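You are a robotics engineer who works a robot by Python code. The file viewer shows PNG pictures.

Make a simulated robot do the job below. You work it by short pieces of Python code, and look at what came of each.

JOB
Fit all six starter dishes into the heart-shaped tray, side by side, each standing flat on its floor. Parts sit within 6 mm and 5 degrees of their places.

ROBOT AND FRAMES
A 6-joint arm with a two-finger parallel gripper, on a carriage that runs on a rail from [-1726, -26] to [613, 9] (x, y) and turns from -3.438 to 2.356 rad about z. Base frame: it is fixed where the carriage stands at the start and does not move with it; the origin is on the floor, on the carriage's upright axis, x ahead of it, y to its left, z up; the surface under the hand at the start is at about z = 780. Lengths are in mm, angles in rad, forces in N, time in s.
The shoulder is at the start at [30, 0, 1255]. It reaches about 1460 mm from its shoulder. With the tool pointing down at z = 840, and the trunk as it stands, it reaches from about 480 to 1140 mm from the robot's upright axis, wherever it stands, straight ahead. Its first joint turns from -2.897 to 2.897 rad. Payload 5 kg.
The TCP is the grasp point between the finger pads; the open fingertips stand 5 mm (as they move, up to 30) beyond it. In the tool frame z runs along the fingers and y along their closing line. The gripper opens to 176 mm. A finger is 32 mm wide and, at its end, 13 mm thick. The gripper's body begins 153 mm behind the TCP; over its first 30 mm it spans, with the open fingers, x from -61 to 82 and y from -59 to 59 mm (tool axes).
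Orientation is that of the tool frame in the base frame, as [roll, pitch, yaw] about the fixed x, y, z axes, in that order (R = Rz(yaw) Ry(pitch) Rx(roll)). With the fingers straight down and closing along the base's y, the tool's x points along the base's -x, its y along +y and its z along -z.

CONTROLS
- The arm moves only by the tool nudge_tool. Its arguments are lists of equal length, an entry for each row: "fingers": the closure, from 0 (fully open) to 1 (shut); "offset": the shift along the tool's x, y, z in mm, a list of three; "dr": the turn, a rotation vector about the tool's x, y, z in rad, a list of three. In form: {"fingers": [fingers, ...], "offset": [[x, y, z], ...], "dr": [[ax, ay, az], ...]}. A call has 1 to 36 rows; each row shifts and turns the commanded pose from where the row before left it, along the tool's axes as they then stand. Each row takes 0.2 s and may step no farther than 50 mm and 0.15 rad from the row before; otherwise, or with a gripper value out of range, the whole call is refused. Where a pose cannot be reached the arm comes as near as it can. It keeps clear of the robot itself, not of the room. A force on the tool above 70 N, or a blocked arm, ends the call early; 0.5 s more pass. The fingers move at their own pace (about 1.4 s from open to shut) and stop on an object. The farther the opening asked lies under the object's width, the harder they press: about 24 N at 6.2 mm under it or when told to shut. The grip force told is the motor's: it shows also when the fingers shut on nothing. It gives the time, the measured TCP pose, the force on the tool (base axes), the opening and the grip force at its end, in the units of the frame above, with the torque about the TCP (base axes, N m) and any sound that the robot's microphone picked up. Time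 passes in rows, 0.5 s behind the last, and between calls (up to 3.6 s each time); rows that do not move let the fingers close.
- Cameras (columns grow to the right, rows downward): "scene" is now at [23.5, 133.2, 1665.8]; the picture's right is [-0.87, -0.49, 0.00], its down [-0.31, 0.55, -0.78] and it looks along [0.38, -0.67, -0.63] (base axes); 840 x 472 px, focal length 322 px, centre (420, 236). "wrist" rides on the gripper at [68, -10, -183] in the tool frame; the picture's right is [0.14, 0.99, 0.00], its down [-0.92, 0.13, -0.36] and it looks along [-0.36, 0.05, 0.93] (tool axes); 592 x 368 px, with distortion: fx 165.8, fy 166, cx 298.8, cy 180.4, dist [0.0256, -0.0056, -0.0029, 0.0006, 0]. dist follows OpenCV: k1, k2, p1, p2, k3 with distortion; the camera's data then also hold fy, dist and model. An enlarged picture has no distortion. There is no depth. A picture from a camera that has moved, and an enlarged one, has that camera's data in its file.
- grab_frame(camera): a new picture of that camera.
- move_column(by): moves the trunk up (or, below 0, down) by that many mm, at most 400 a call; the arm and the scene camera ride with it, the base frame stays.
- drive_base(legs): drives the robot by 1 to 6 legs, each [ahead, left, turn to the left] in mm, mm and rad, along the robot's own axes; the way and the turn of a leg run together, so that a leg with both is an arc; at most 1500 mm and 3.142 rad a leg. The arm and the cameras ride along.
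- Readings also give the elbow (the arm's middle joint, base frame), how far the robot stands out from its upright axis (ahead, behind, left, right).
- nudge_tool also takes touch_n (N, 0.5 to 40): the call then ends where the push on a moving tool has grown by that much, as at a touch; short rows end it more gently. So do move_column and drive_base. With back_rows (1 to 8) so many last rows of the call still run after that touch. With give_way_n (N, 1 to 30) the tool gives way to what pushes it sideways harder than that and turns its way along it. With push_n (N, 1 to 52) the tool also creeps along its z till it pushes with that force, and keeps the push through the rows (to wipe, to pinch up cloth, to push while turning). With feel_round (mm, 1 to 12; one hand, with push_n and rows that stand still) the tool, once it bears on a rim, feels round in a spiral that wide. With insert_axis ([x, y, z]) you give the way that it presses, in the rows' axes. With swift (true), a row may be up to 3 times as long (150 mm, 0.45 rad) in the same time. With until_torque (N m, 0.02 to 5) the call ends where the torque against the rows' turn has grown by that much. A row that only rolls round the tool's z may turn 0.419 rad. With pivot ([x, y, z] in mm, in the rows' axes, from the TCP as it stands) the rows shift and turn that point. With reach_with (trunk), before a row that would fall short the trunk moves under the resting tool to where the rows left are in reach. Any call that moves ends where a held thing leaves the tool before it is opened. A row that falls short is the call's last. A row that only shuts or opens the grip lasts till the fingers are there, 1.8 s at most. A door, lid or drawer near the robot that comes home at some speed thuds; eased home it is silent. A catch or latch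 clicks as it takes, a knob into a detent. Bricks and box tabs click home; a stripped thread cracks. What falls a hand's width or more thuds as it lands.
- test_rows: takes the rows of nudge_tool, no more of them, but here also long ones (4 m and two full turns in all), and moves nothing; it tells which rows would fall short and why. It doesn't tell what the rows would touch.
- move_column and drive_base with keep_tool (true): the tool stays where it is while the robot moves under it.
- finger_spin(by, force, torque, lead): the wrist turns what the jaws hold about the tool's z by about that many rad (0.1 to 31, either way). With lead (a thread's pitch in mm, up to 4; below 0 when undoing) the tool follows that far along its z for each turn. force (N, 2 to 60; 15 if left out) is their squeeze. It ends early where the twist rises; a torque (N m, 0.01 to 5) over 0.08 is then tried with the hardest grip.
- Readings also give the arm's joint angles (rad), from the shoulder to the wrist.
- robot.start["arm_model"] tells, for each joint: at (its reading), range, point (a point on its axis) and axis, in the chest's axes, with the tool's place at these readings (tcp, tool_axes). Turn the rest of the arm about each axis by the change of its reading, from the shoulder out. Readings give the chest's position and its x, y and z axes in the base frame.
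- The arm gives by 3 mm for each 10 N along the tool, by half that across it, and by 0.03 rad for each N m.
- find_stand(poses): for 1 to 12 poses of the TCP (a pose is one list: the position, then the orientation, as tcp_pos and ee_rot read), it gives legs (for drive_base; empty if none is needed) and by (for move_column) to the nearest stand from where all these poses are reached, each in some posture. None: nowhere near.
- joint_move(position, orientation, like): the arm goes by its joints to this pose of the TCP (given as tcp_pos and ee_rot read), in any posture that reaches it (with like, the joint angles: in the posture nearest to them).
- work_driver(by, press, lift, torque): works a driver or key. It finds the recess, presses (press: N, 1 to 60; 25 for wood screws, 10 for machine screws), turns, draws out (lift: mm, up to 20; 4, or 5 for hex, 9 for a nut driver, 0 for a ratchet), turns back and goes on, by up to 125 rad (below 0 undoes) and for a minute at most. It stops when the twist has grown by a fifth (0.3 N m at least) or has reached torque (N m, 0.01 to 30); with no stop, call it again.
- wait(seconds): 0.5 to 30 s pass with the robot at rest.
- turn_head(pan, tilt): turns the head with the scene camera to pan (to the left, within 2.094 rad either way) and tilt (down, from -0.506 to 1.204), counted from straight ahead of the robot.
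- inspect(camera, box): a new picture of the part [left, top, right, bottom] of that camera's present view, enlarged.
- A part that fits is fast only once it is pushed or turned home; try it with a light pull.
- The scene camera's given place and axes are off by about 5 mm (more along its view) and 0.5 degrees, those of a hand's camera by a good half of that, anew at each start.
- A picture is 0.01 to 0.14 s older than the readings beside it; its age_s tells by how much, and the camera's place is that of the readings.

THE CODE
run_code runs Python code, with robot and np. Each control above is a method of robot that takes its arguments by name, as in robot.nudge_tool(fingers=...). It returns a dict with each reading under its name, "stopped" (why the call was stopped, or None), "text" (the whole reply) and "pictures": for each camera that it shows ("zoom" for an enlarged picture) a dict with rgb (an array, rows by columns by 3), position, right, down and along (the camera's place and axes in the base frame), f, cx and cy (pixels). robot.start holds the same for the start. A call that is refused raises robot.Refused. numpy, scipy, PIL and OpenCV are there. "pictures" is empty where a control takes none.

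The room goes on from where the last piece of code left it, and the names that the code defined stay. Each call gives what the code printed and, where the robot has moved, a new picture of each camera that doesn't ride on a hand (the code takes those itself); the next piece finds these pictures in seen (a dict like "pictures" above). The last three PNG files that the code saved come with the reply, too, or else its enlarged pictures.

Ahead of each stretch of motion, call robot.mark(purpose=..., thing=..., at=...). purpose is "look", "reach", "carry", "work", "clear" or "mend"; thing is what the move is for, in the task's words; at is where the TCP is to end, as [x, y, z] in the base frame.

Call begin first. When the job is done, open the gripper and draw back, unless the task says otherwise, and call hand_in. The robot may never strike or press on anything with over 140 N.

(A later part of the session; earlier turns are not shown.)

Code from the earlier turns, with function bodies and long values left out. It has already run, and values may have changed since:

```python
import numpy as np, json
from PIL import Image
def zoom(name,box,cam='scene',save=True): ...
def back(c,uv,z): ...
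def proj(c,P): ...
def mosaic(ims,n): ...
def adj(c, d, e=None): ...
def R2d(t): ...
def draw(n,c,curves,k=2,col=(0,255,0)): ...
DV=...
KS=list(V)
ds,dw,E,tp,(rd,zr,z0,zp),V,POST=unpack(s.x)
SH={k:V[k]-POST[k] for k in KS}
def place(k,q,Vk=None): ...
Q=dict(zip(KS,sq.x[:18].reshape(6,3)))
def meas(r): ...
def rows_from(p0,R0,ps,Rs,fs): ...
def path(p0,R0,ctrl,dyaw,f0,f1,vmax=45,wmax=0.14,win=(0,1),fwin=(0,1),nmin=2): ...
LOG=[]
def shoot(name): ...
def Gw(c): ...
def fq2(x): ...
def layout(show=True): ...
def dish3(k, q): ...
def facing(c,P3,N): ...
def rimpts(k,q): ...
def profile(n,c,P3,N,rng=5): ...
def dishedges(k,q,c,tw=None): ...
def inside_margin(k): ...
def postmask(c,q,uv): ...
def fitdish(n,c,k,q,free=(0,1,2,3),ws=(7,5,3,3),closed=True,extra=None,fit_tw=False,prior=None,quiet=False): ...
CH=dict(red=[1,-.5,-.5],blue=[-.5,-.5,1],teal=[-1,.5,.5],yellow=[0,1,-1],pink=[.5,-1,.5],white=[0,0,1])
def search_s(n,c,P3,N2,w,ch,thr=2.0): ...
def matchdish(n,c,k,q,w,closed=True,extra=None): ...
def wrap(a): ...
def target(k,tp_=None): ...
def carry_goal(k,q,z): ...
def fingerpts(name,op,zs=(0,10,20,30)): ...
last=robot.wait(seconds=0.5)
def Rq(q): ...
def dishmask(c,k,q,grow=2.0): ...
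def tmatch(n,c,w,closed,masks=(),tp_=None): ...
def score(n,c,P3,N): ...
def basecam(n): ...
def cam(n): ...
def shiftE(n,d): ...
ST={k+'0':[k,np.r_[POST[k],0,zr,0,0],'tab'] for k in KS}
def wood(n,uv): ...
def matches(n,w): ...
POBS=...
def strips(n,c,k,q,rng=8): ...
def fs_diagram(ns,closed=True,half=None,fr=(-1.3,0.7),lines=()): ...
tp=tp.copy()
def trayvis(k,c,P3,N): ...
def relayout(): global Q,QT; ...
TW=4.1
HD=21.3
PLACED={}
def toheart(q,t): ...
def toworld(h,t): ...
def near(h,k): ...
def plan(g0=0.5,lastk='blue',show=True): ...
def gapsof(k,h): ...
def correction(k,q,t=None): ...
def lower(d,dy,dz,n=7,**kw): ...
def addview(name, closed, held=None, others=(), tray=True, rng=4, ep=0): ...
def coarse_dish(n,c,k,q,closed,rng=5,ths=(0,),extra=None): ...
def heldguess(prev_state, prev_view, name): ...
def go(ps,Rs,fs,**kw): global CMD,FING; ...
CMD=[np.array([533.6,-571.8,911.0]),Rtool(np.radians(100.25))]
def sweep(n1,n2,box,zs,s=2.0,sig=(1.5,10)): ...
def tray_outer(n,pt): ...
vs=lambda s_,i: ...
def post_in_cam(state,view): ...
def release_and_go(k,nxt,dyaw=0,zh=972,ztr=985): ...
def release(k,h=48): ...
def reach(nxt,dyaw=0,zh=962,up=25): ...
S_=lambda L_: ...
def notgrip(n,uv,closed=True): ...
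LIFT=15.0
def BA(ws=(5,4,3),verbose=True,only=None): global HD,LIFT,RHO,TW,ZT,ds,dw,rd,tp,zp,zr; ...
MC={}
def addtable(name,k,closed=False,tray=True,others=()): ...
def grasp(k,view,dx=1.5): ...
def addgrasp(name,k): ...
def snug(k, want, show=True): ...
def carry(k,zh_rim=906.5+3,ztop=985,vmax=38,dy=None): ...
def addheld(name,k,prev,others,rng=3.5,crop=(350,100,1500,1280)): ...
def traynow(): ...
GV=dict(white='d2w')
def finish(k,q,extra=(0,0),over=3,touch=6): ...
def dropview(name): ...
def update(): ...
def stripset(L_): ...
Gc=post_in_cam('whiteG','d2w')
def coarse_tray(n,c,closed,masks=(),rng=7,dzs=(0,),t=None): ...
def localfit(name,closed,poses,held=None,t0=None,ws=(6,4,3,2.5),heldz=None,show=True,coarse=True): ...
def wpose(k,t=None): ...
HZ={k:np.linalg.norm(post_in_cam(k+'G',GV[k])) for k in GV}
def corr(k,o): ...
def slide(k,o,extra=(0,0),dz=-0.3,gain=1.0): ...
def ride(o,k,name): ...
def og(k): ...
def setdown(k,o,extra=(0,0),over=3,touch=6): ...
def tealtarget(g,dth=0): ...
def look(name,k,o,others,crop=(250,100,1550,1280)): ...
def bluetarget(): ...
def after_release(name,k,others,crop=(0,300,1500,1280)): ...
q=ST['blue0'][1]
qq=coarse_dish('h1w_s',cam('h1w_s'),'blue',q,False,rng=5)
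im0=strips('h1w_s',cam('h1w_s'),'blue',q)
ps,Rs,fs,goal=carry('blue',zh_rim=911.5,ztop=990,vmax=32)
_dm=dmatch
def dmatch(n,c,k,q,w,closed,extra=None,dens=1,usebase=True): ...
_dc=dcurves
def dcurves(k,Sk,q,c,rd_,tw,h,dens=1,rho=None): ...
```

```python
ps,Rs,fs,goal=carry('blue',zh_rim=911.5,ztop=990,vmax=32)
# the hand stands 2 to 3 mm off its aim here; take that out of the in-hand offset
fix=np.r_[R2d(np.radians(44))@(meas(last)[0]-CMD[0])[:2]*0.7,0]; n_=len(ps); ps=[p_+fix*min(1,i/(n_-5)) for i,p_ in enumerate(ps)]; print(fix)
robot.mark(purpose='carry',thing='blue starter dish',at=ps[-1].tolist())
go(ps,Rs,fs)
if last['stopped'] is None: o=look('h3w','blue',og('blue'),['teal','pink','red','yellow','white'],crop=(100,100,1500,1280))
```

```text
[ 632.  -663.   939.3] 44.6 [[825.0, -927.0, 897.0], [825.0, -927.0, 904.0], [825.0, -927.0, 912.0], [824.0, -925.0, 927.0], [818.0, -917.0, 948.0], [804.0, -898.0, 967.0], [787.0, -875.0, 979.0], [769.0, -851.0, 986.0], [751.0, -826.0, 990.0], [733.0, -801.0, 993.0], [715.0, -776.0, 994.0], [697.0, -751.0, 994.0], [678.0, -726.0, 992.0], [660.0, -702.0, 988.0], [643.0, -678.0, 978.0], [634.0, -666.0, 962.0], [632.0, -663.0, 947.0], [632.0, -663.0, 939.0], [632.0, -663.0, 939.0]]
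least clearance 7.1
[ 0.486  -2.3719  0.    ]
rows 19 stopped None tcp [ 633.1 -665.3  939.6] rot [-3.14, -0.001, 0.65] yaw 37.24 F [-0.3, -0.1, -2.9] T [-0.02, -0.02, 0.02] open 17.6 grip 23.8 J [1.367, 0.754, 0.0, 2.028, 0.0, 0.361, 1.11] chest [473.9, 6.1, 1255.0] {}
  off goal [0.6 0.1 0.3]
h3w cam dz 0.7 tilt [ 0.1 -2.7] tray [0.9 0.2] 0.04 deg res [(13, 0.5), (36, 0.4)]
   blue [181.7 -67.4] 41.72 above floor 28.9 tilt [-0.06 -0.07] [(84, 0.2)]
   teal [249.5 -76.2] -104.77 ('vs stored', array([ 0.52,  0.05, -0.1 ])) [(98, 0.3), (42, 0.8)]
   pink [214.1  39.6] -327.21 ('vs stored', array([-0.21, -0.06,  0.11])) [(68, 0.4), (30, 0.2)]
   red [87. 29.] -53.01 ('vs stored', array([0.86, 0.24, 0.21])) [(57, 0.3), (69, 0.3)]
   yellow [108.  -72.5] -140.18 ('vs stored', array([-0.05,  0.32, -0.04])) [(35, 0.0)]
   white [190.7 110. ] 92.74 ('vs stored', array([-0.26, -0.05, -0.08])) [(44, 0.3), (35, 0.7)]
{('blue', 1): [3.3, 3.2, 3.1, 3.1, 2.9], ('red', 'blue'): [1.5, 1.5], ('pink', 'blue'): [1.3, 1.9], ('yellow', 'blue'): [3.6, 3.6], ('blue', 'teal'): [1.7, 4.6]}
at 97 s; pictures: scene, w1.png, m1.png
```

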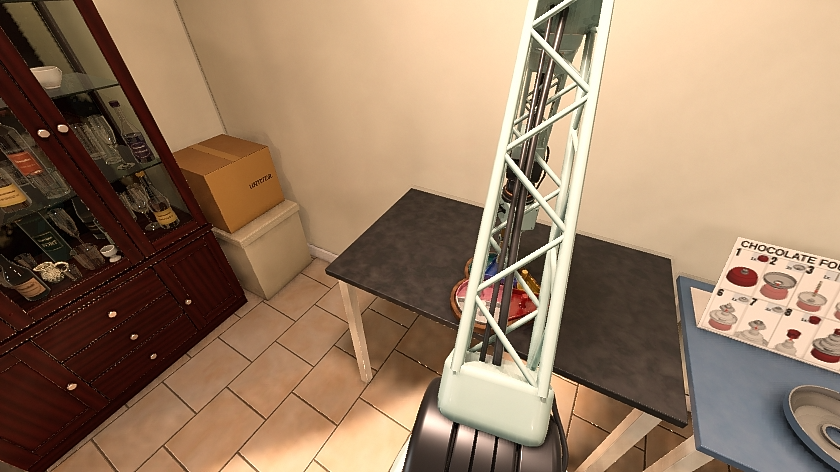

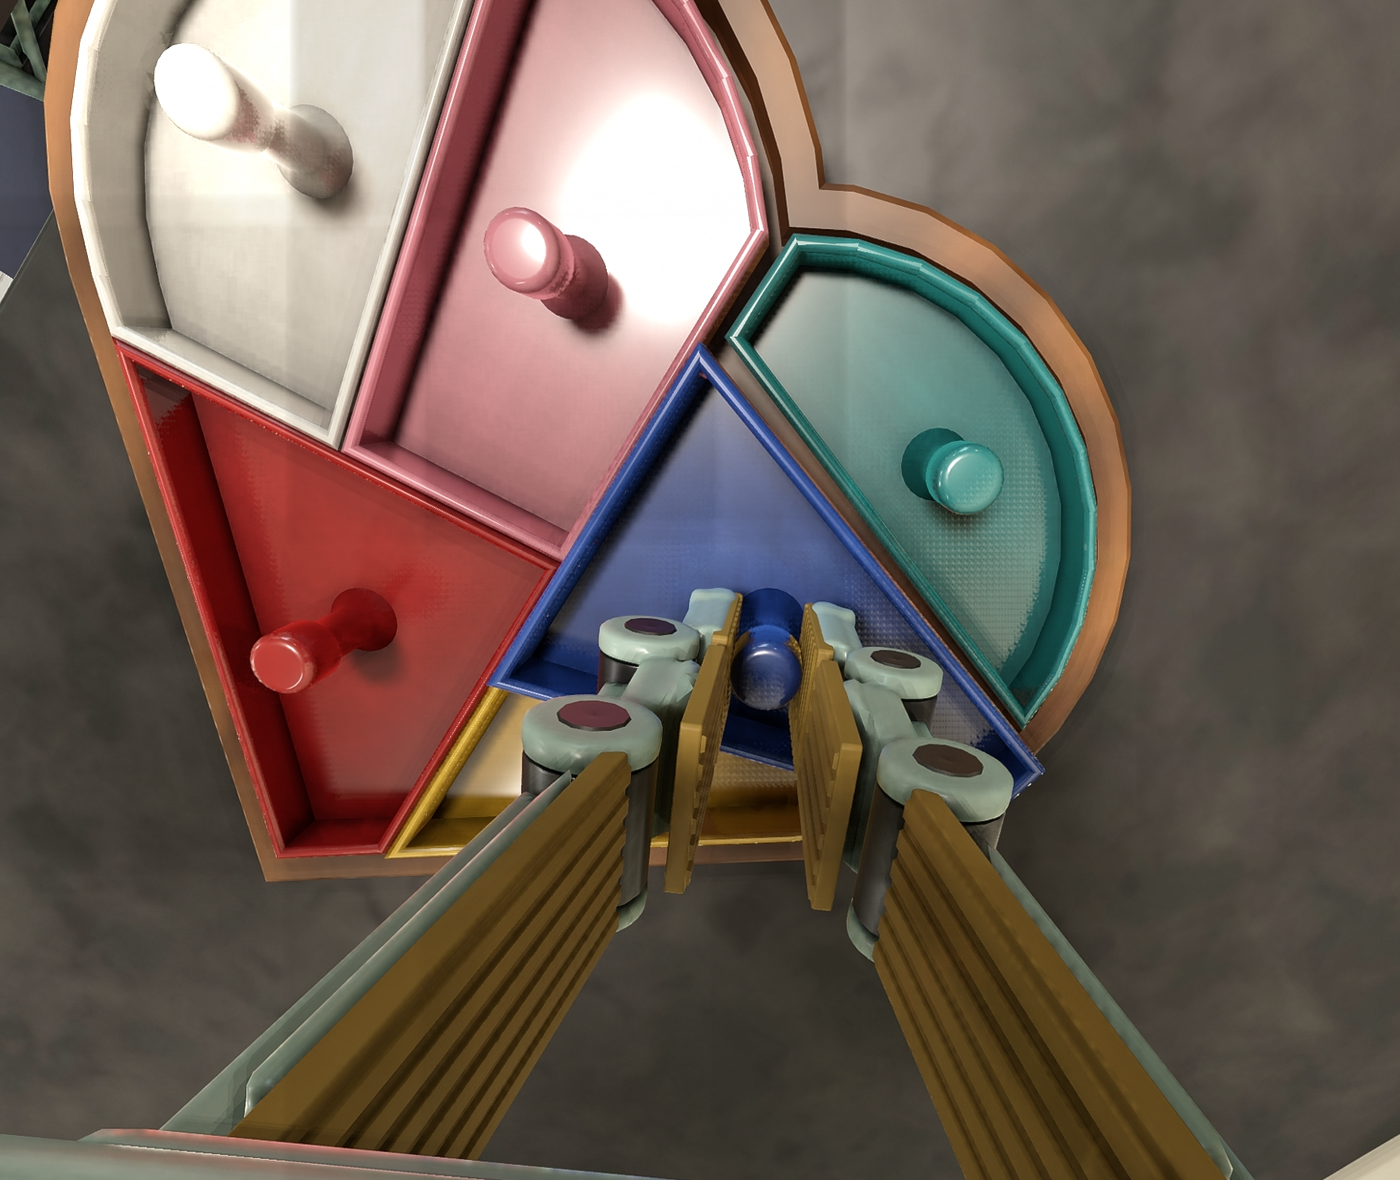

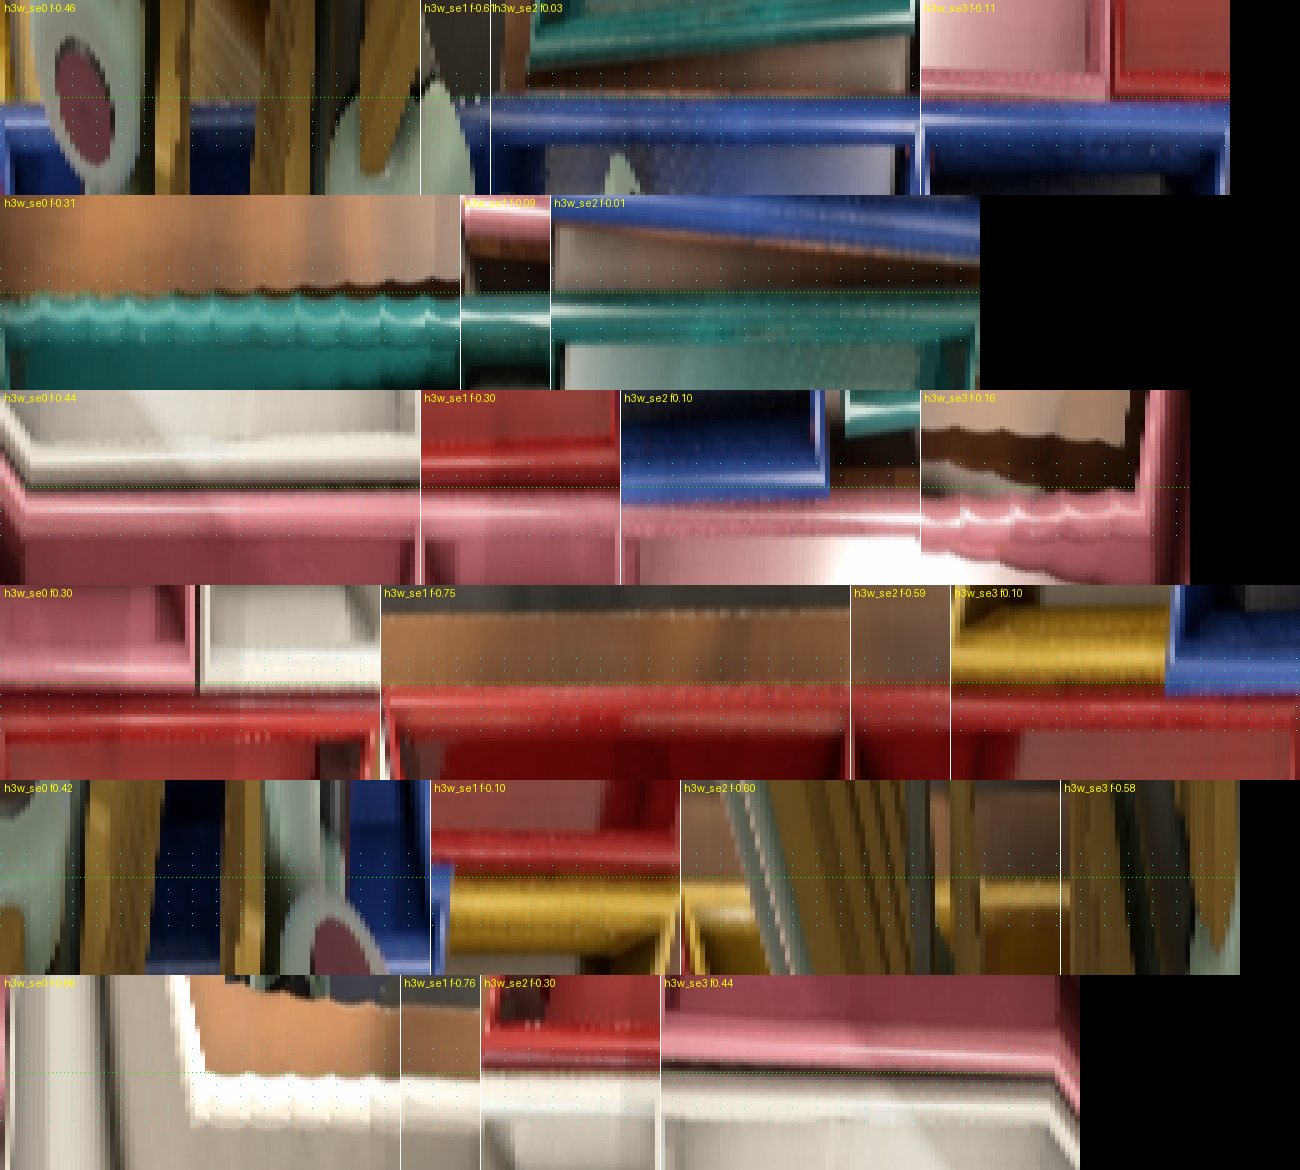

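```python
setdown('blue',o,over=2)
o=look('h4w','blue',o,['teal','pink','red','yellow','white'],crop=(50,50,1500,1280))
```

```text
corr [-0.53 -0.74] 0.12 down 28.9
rows 13 stopped stopped in row 13: the force on the tool changed by as much as was asked; the commanded pose now lies on the row's line, as far along as the tool got tcp [ 631.  -665.6  911. ] rot [-3.139, -0.003, 0.649] yaw 37.18 F [1.0, -0.5, -2.1] T [0.04, 0.0, 0.02] open 17.6 grip 23.5 J [1.368, 0.798, 0.0, 2.026, 0.0, 0.321, 1.108] chest [473.9, 6.2, 1254.9] {}
  off goal [-1.   0.5  2.2]
h4w cam dz 0.4 tilt [ 1.4 -2.4] tray [0.4 0.7] 0.01 deg res [(9, 0.7), (31, 0.5)]
   blue [178.2 -68.3] 41.77 above floor 0.9 tilt [-0.01  0.06] [(79, 0.3)]
   teal [249.3 -76.3] -104.93 ('vs stored', array([ 0.3 , -0.02, -0.26])) [(98, 0.3), (42, 0.5)]
   pink [214.   39.6] -327.27 ('vs stored', array([-0.29, -0.02,  0.04])) [(64, 0.2), (26, 0.2)]
   red [86.8 29.1] -53.04 ('vs stored', array([0.6 , 0.32, 0.19])) [(57, 0.3), (69, 0.5)]
   yellow [107.8 -72.4] -140.26 ('vs stored', array([-0.25,  0.35, -0.11])) [(37, 0.2), (10, 0.1)]
   white [190.5 110.3] 93.05 ('vs stored', array([-0.46,  0.23,  0.24])) [(40, 0.4), (31, 0.3)]
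{('blue', 1): [1.9, 2.0, 2.2, 2.2, 2.4], ('red', 'blue'): [2.0, 2.0], ('pink', 'blue'): [1.8, 2.3], ('yellow', 'blue'): [0.1, -0.0], ('blue', 'teal'): [5.0, 8.0]}
at 100 s; pictures: scene, w1.png, m1.png
```

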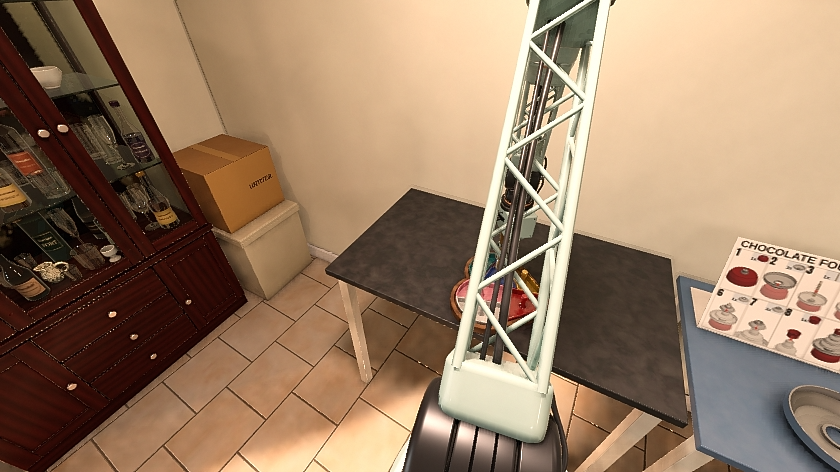

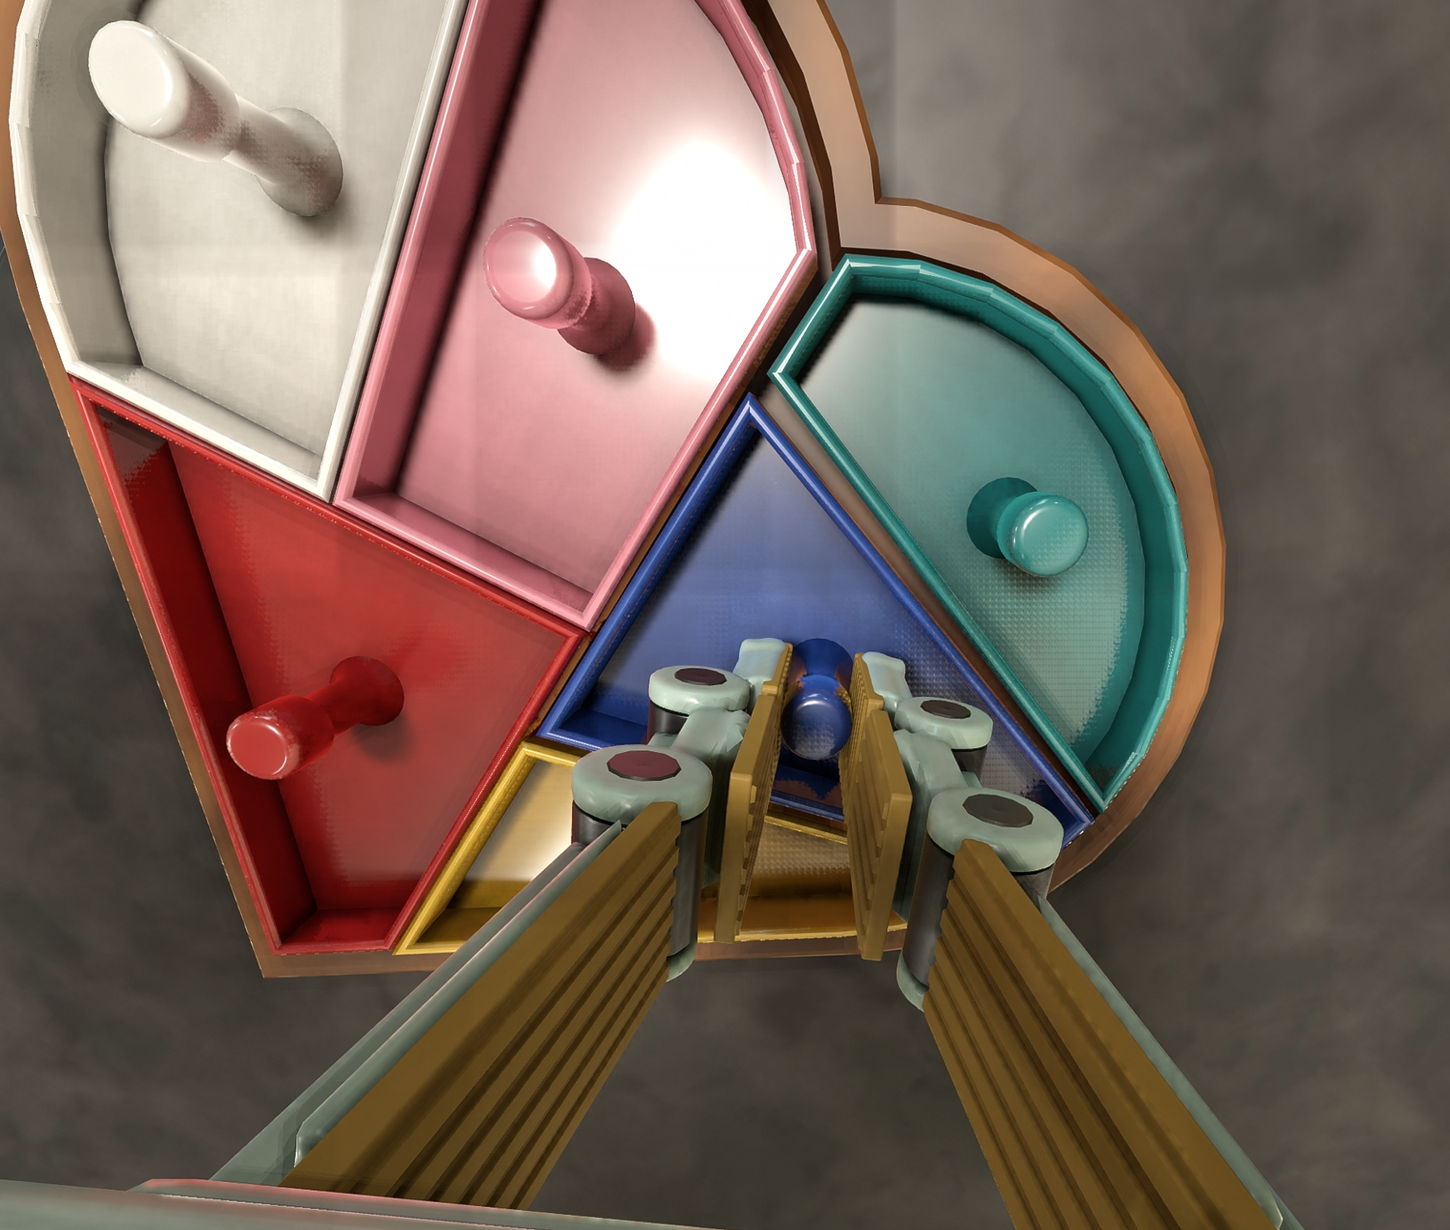

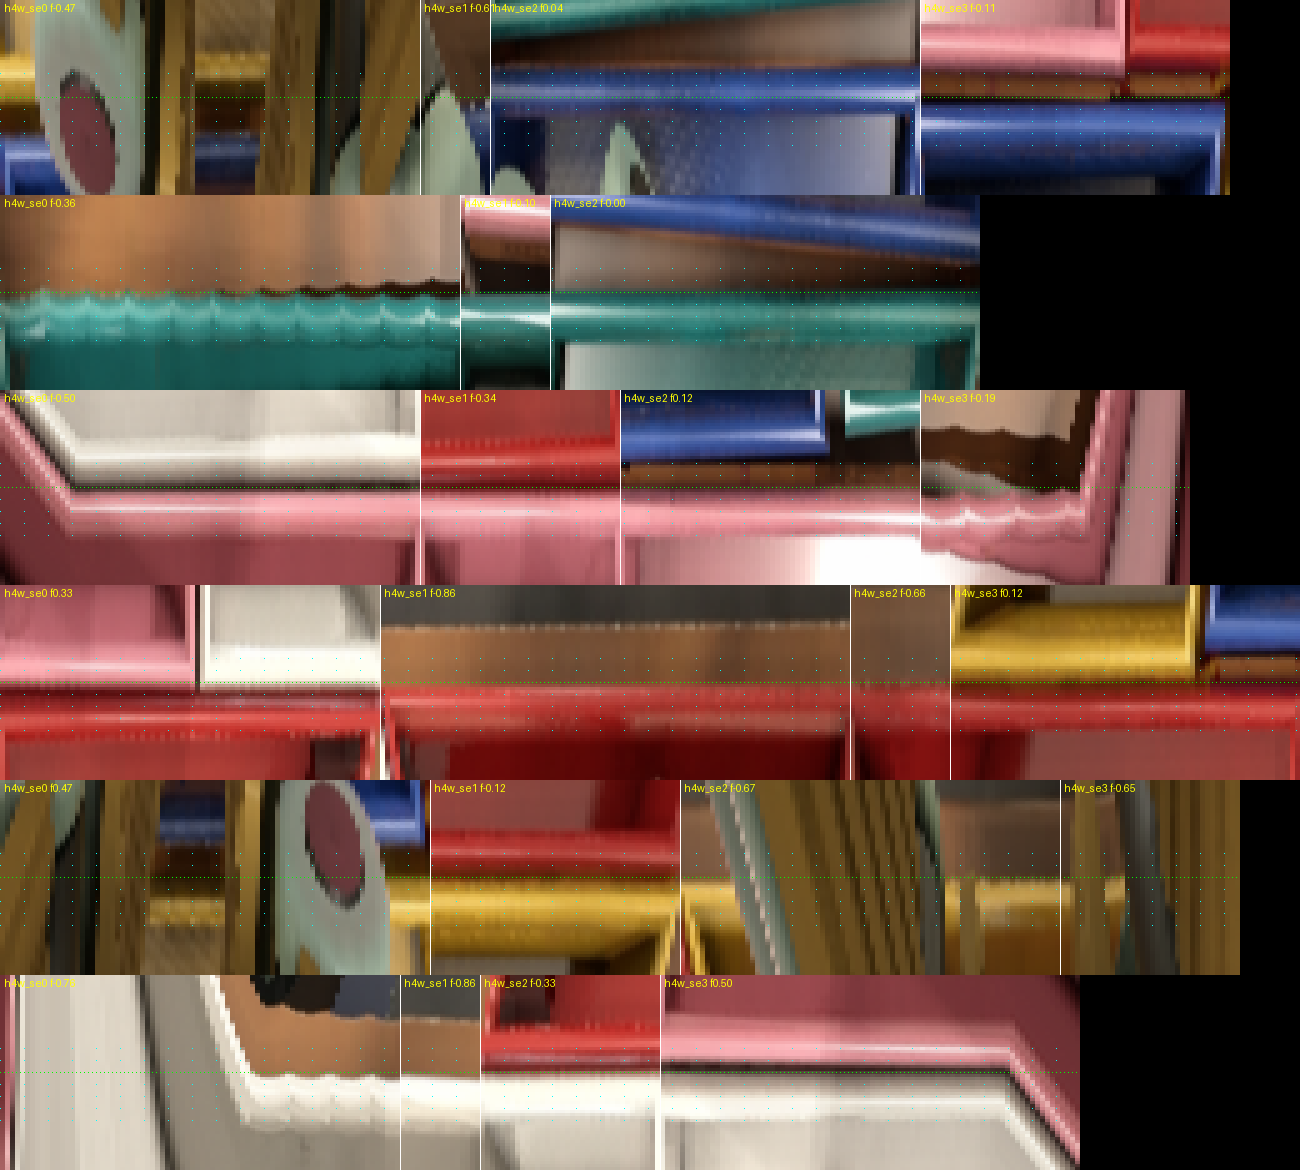

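```python
PLACED['blue']=o['H']['blue']+[2.6,0.3,0]
a=CMD[0].copy(); R0=CMD[1]; goal=np.array([600,-625,1110.])
pre=[a+[0,0,z] for z in(0,8,26,50)]
ps,Rs,fs=path(pre[-1],R0,[pre[-1]+[0,0,80],goal],0,0.8,0.0,vmax=38,fwin=(0.1,0.7))
robot.mark(purpose='clear',thing='blue starter dish',at=goal.tolist())
go(pre+ps,[R0]*4+Rs,[0.8]*4+fs)
c=shoot('i1w'); Image.fromarray(c['rgb']).crop((400,200,1400,1100)).resize((1500,1350),Image.LANCZOS).save('w1.png')
```

```text
rows 10 stopped None tcp [ 598.9 -627.8 1111. ] rot [3.138, 0.003, 0.648] yaw 37.13 F [0.2, -0.2, -0.8] T [0.08, 0.03, -0.02] open 176.1 grip 0.0 J [1.405, 0.478, 0.0, 2.075, 0.0, 0.581, 1.073] chest [474.1, 5.7, 1254.9] {}
  off goal [-1.1 -2.8  1. ]
at 103 s; pictures: scene, w1.png
```

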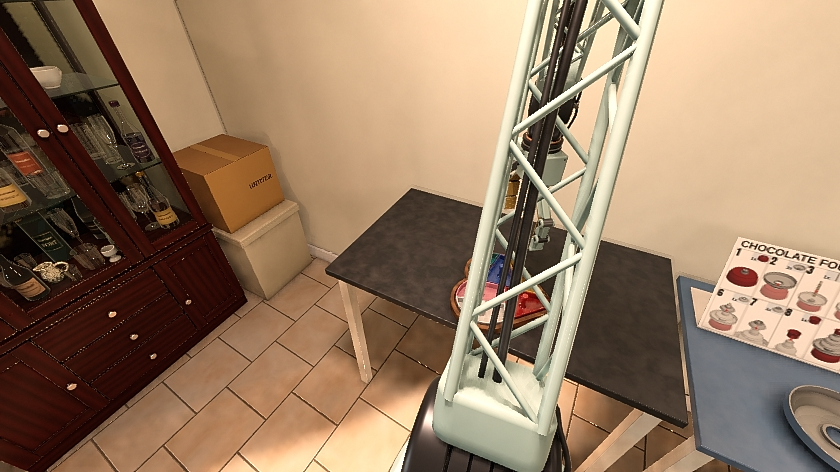

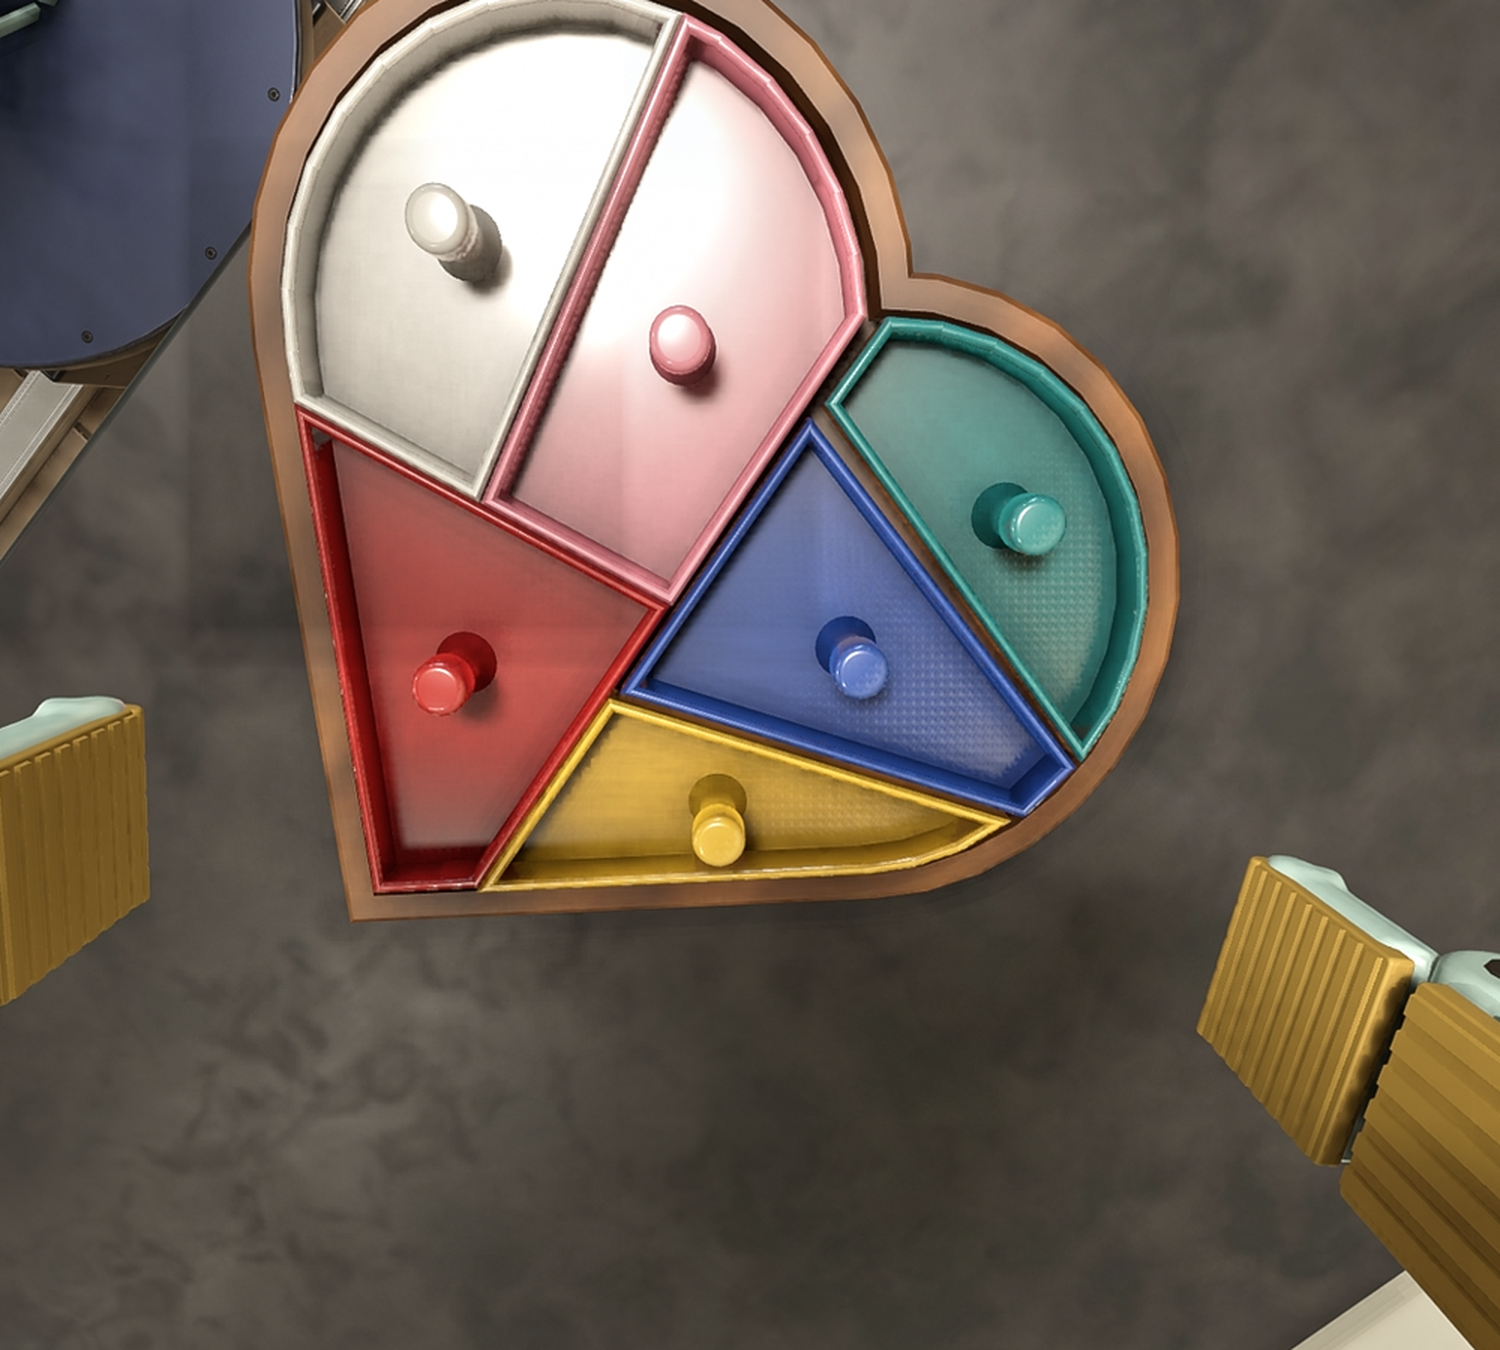

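```python
o1=localfit('i1w',None,{a:wpose(a) for a in KS},show=False); t_=o1['t']
o=localfit('i1w',None,{a:wpose(a,t_) for a in KS},t0=t_,coarse=False,ws=(4,3,2.5))
for k in KS:
    d=o['H'][k]-Q[k]; corners=np.linalg.norm(place(k,o['H'][k])-place(k,Q[k]),axis=1).max()
    print(k,'off %.1f mm, %.1f deg, worst corner %.1f mm'%(np.linalg.norm(d[:2]),np.degrees(d[2]),corners))
c=o['c']; cur=[dcurves(k,SH[k],o['P'][k],c,rd,TW,HD)[0]['out'] for k in KS]+[np.array([[*(o['P'][k][:2]+7*np.array([np.cos(a),np.sin(a)])),zp+LIFT] for a in np.linspace(0,6.28,14)]) for k in KS]
draw('i1w_s',c,cur,2).crop((1080,300,2450,1680)).save('m2.png')
z=zoom('i1_tray',[440,240,570,335],save=False); cs=adj(z,ds,E['b'])
draw('i1_tray',cs,[np.array([[*(toworld(o['H'][k],tp)[:2]+7*np.array([np.cos(a),np.sin(a)])),zp+LIFT] for a in np.linspace(0,6.28,14)]) for k in KS],2).save('w1.png')
```

```text
i1w cam dz -0.3 tilt [0.9 0.8] tray [-1.1 -0.4] -0.00 deg res [(64, 0.4), (120, 0.5)]
   red [87.3 29.1] -53.13 ('vs stored', array([1.13, 0.37, 0.09])) [(92, 0.2), (35, 0.2)]
   blue [181.2 -68.7] 41.82 ('vs stored', array([ 0.42, -0.69,  0.05])) [(123, 0.1)]
   teal [248.8 -75.6] -104.56 ('vs stored', array([-0.17,  0.67,  0.11])) [(46, 1.2), (51, 1.0)]
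   white [190.8 109.7] 93.25 ('vs stored', array([-0.14, -0.38,  0.44])) [(66, 0.3), (40, 0.3)]
   pink [214.1  39.4] -327.2 ('vs stored', array([-0.2 , -0.21,  0.11])) [(99, 0.2)]
   yellow [108.7 -73. ] -139.99 ('vs stored', array([ 0.63, -0.21,  0.16])) [(56, 0.2), (64, 0.4)]
red off 1.9 mm, 0.3 deg, worst corner 2.2 mm
blue off 1.8 mm, 0.2 deg, worst corner 2.1 mm
teal off 0.1 mm, -0.9 deg, worst corner 1.2 mm
white off 1.9 mm, 0.3 deg, worst corner 2.1 mm
pink off 2.3 mm, 0.5 deg, worst corner 3.0 mm
yellow off 4.0 mm, 0.3 deg, worst corner 4.3 mm
at 103 s; pictures: m1.png, m2.png, w1.png
```

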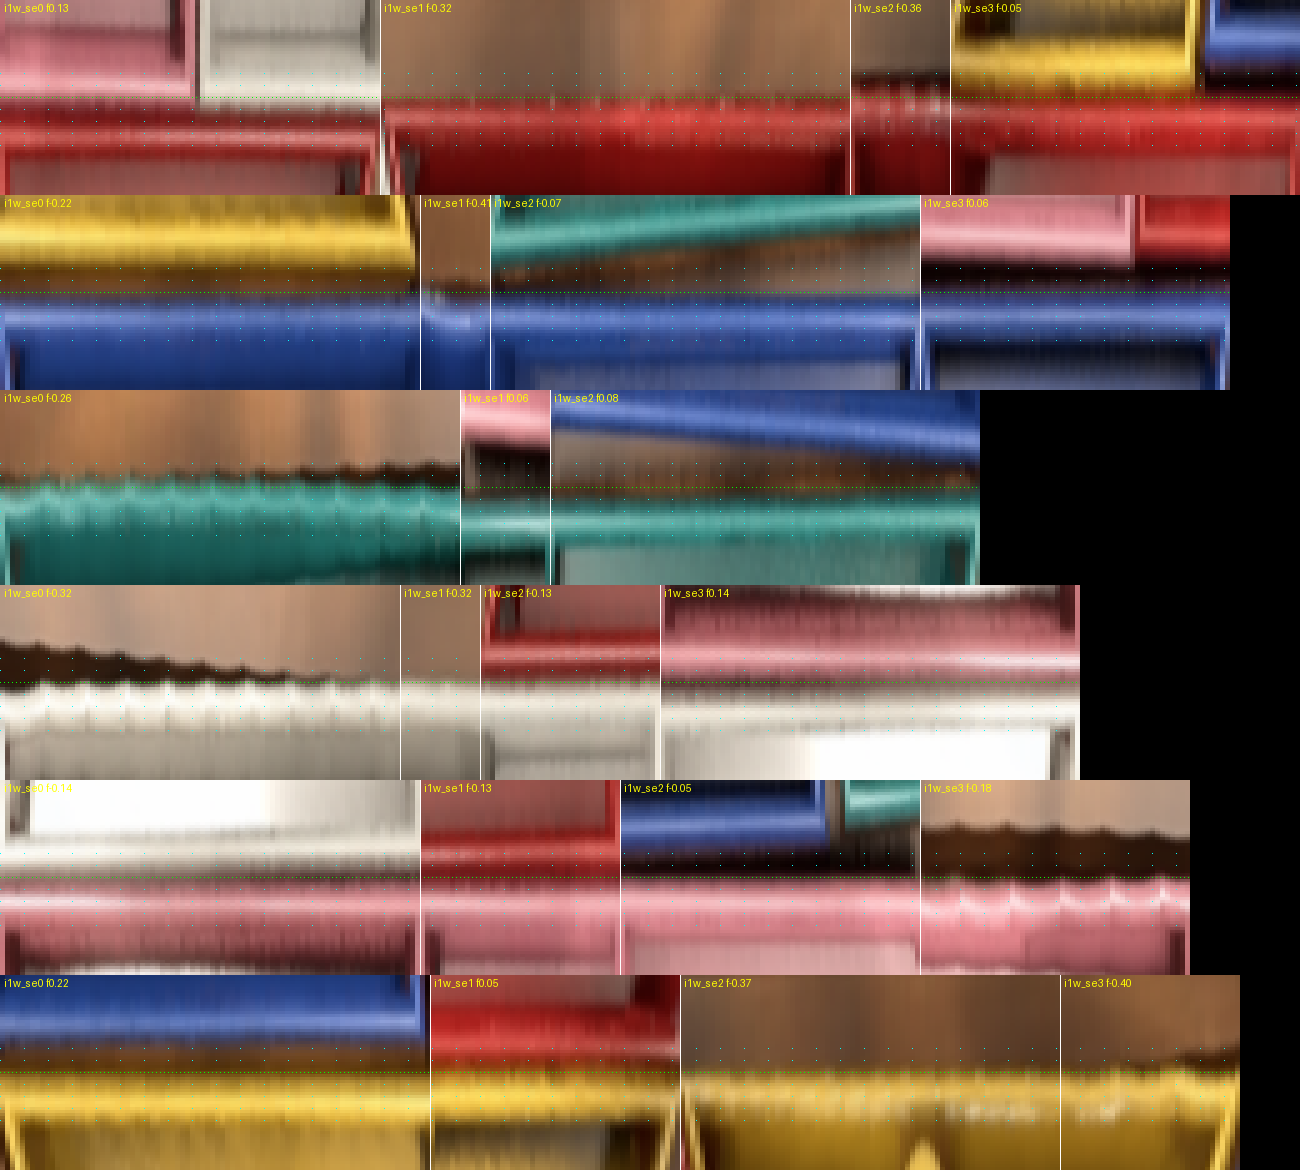

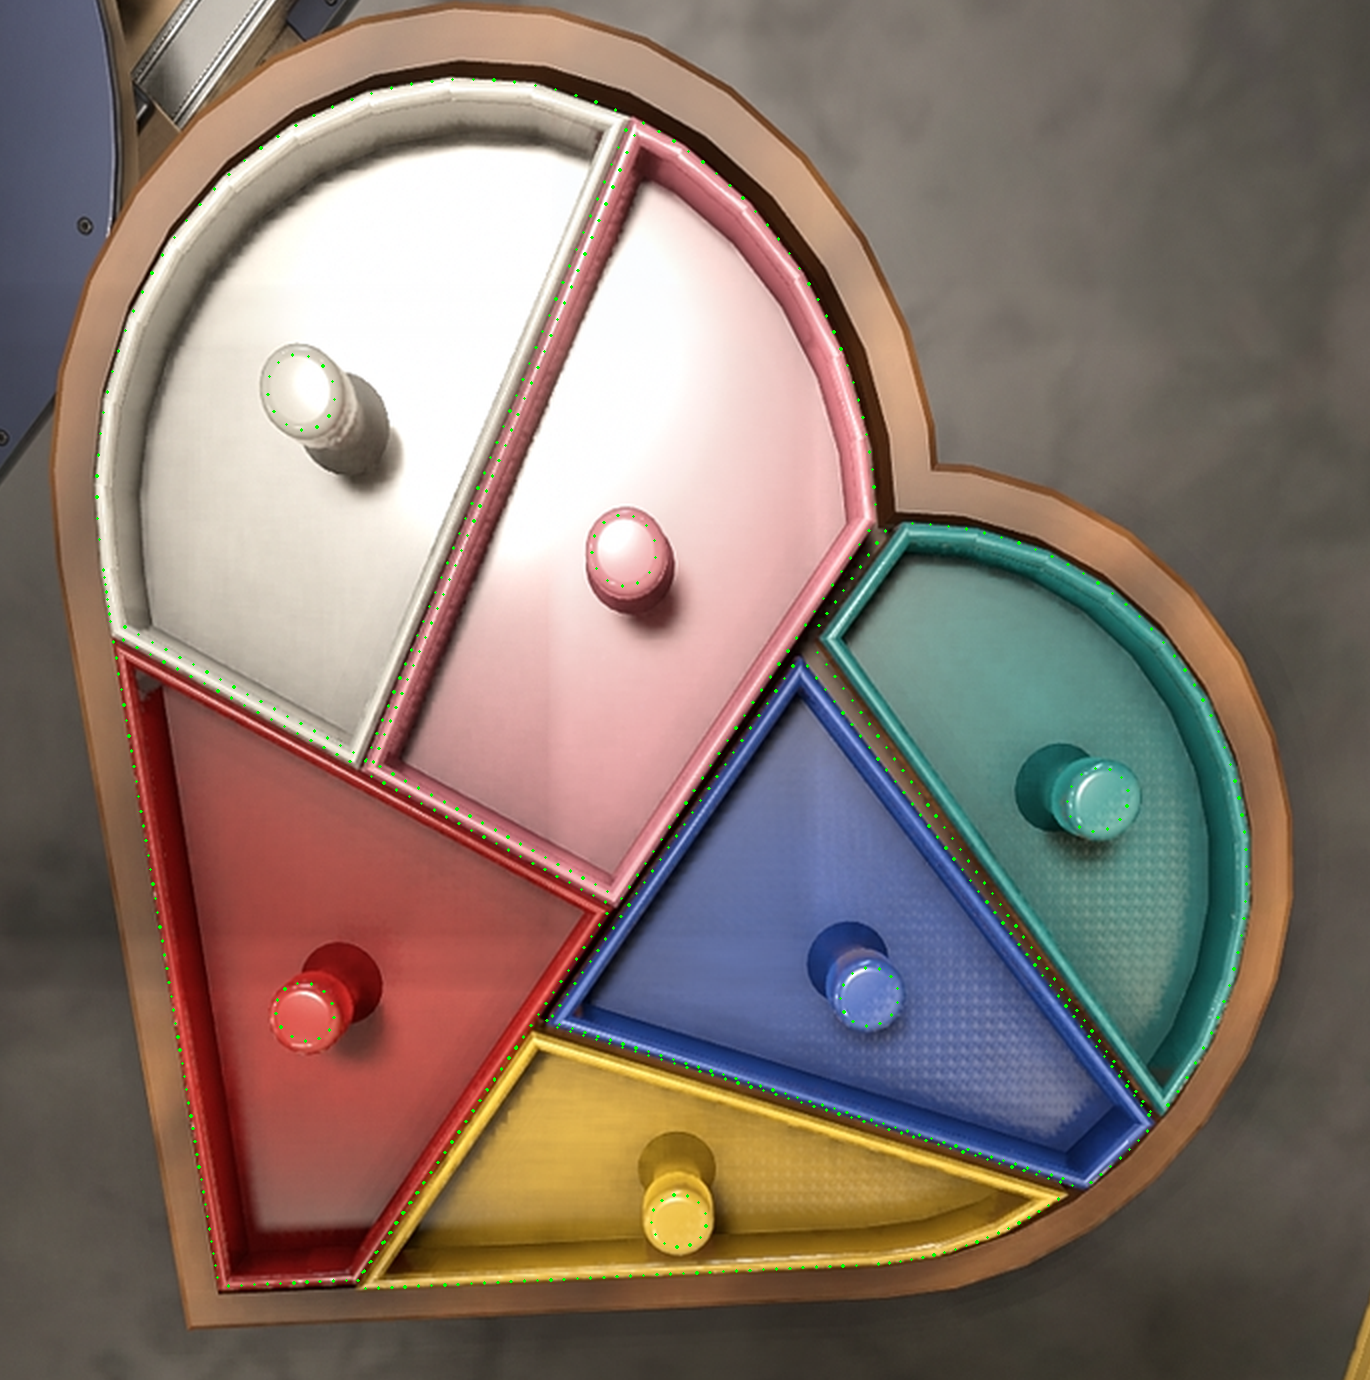

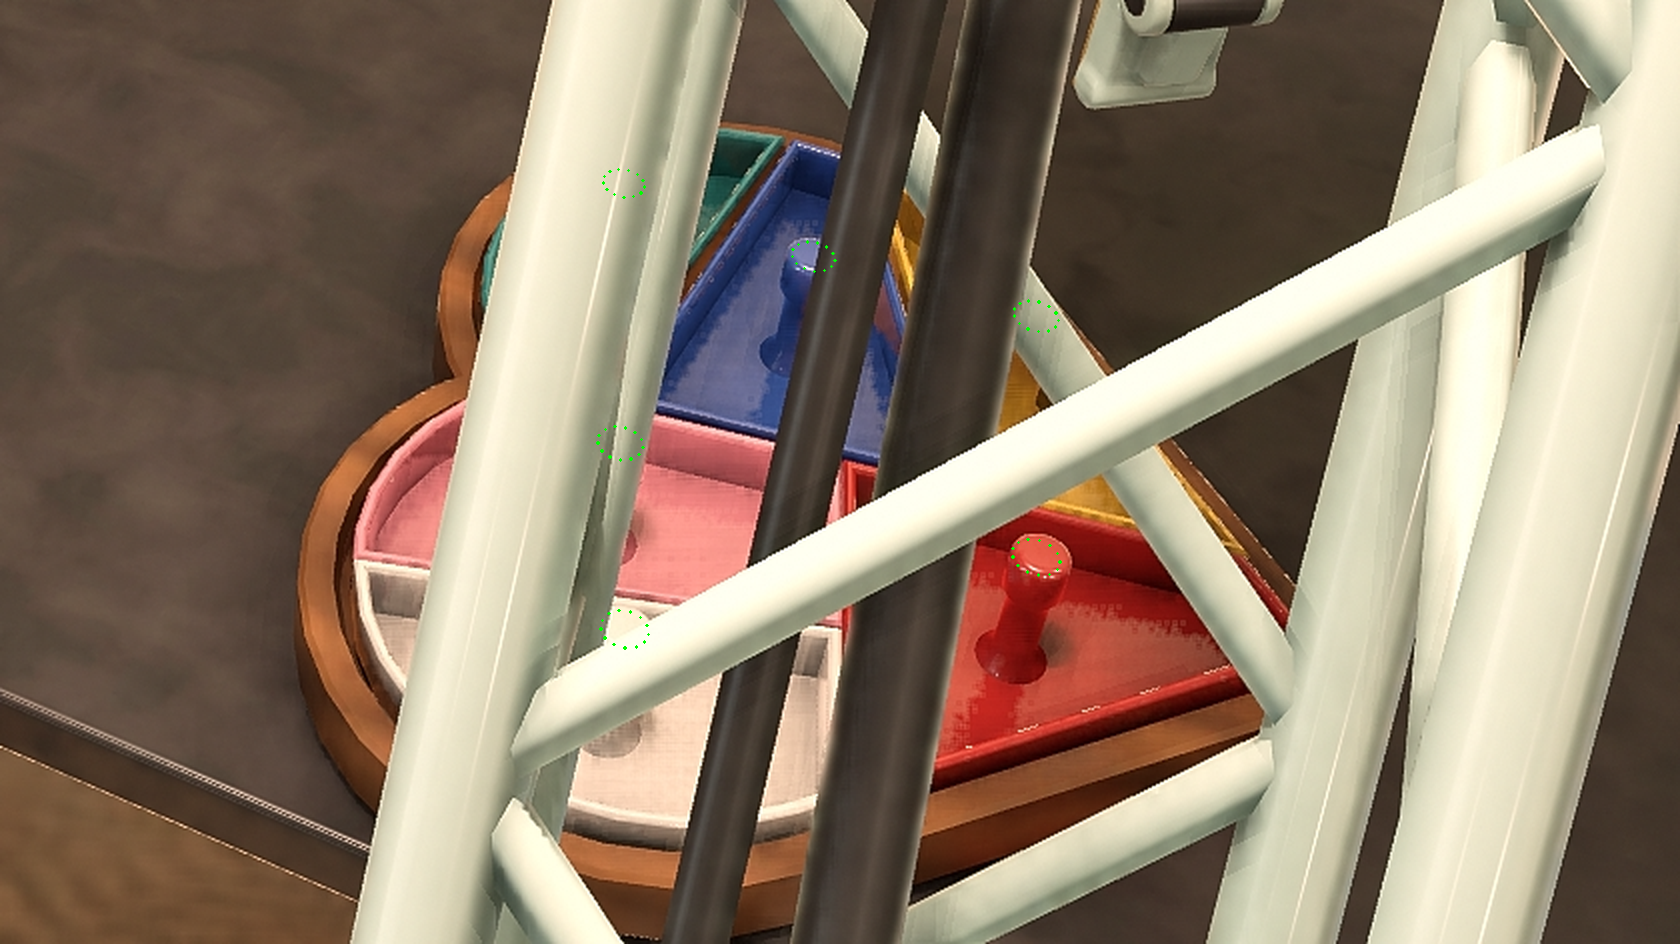

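```python
for k in KS:
    h=near(PLACED[k],k); d=h-Q[k]; print(k,'%.1f mm %.1f deg, worst corner %.1f'%(np.linalg.norm(d[:2]),np.degrees(d[2]),np.linalg.norm(place(k,h)-place(k,Q[k]),axis=1).max()))
print(Q['yellow'],PLACED['yellow'],o['H']['yellow'], 'opening',last['opening'],'tcp',last['tcp_pos'])
print([r['text'] for r in LOG if 'sound' in r['text'].lower() or 'thud' in r['text'].lower()])
```

```text
red 1.4 mm 0.2 deg, worst corner 1.6
blue 2.4 mm 0.2 deg, worst corner 2.7
teal 0.8 mm -1.0 deg, worst corner 1.8
white 1.7 mm -0.1 deg, worst corner 1.8
pink 2.3 mm 0.3 deg, worst corner 2.8
yellow 4.6 mm 0.2 deg, worst corner 4.8
[111.989  -75.1845  -2.4488] [108.0418 -72.773   -2.446 ] [108.6704 -72.9878  -2.4433] opening 176.1 tcp [598.9, -627.8, 1111.0]
[]
at 103 s; pictures: none, as the robot has not moved
```

Request:
hand_in()

```text
Handed in.
```

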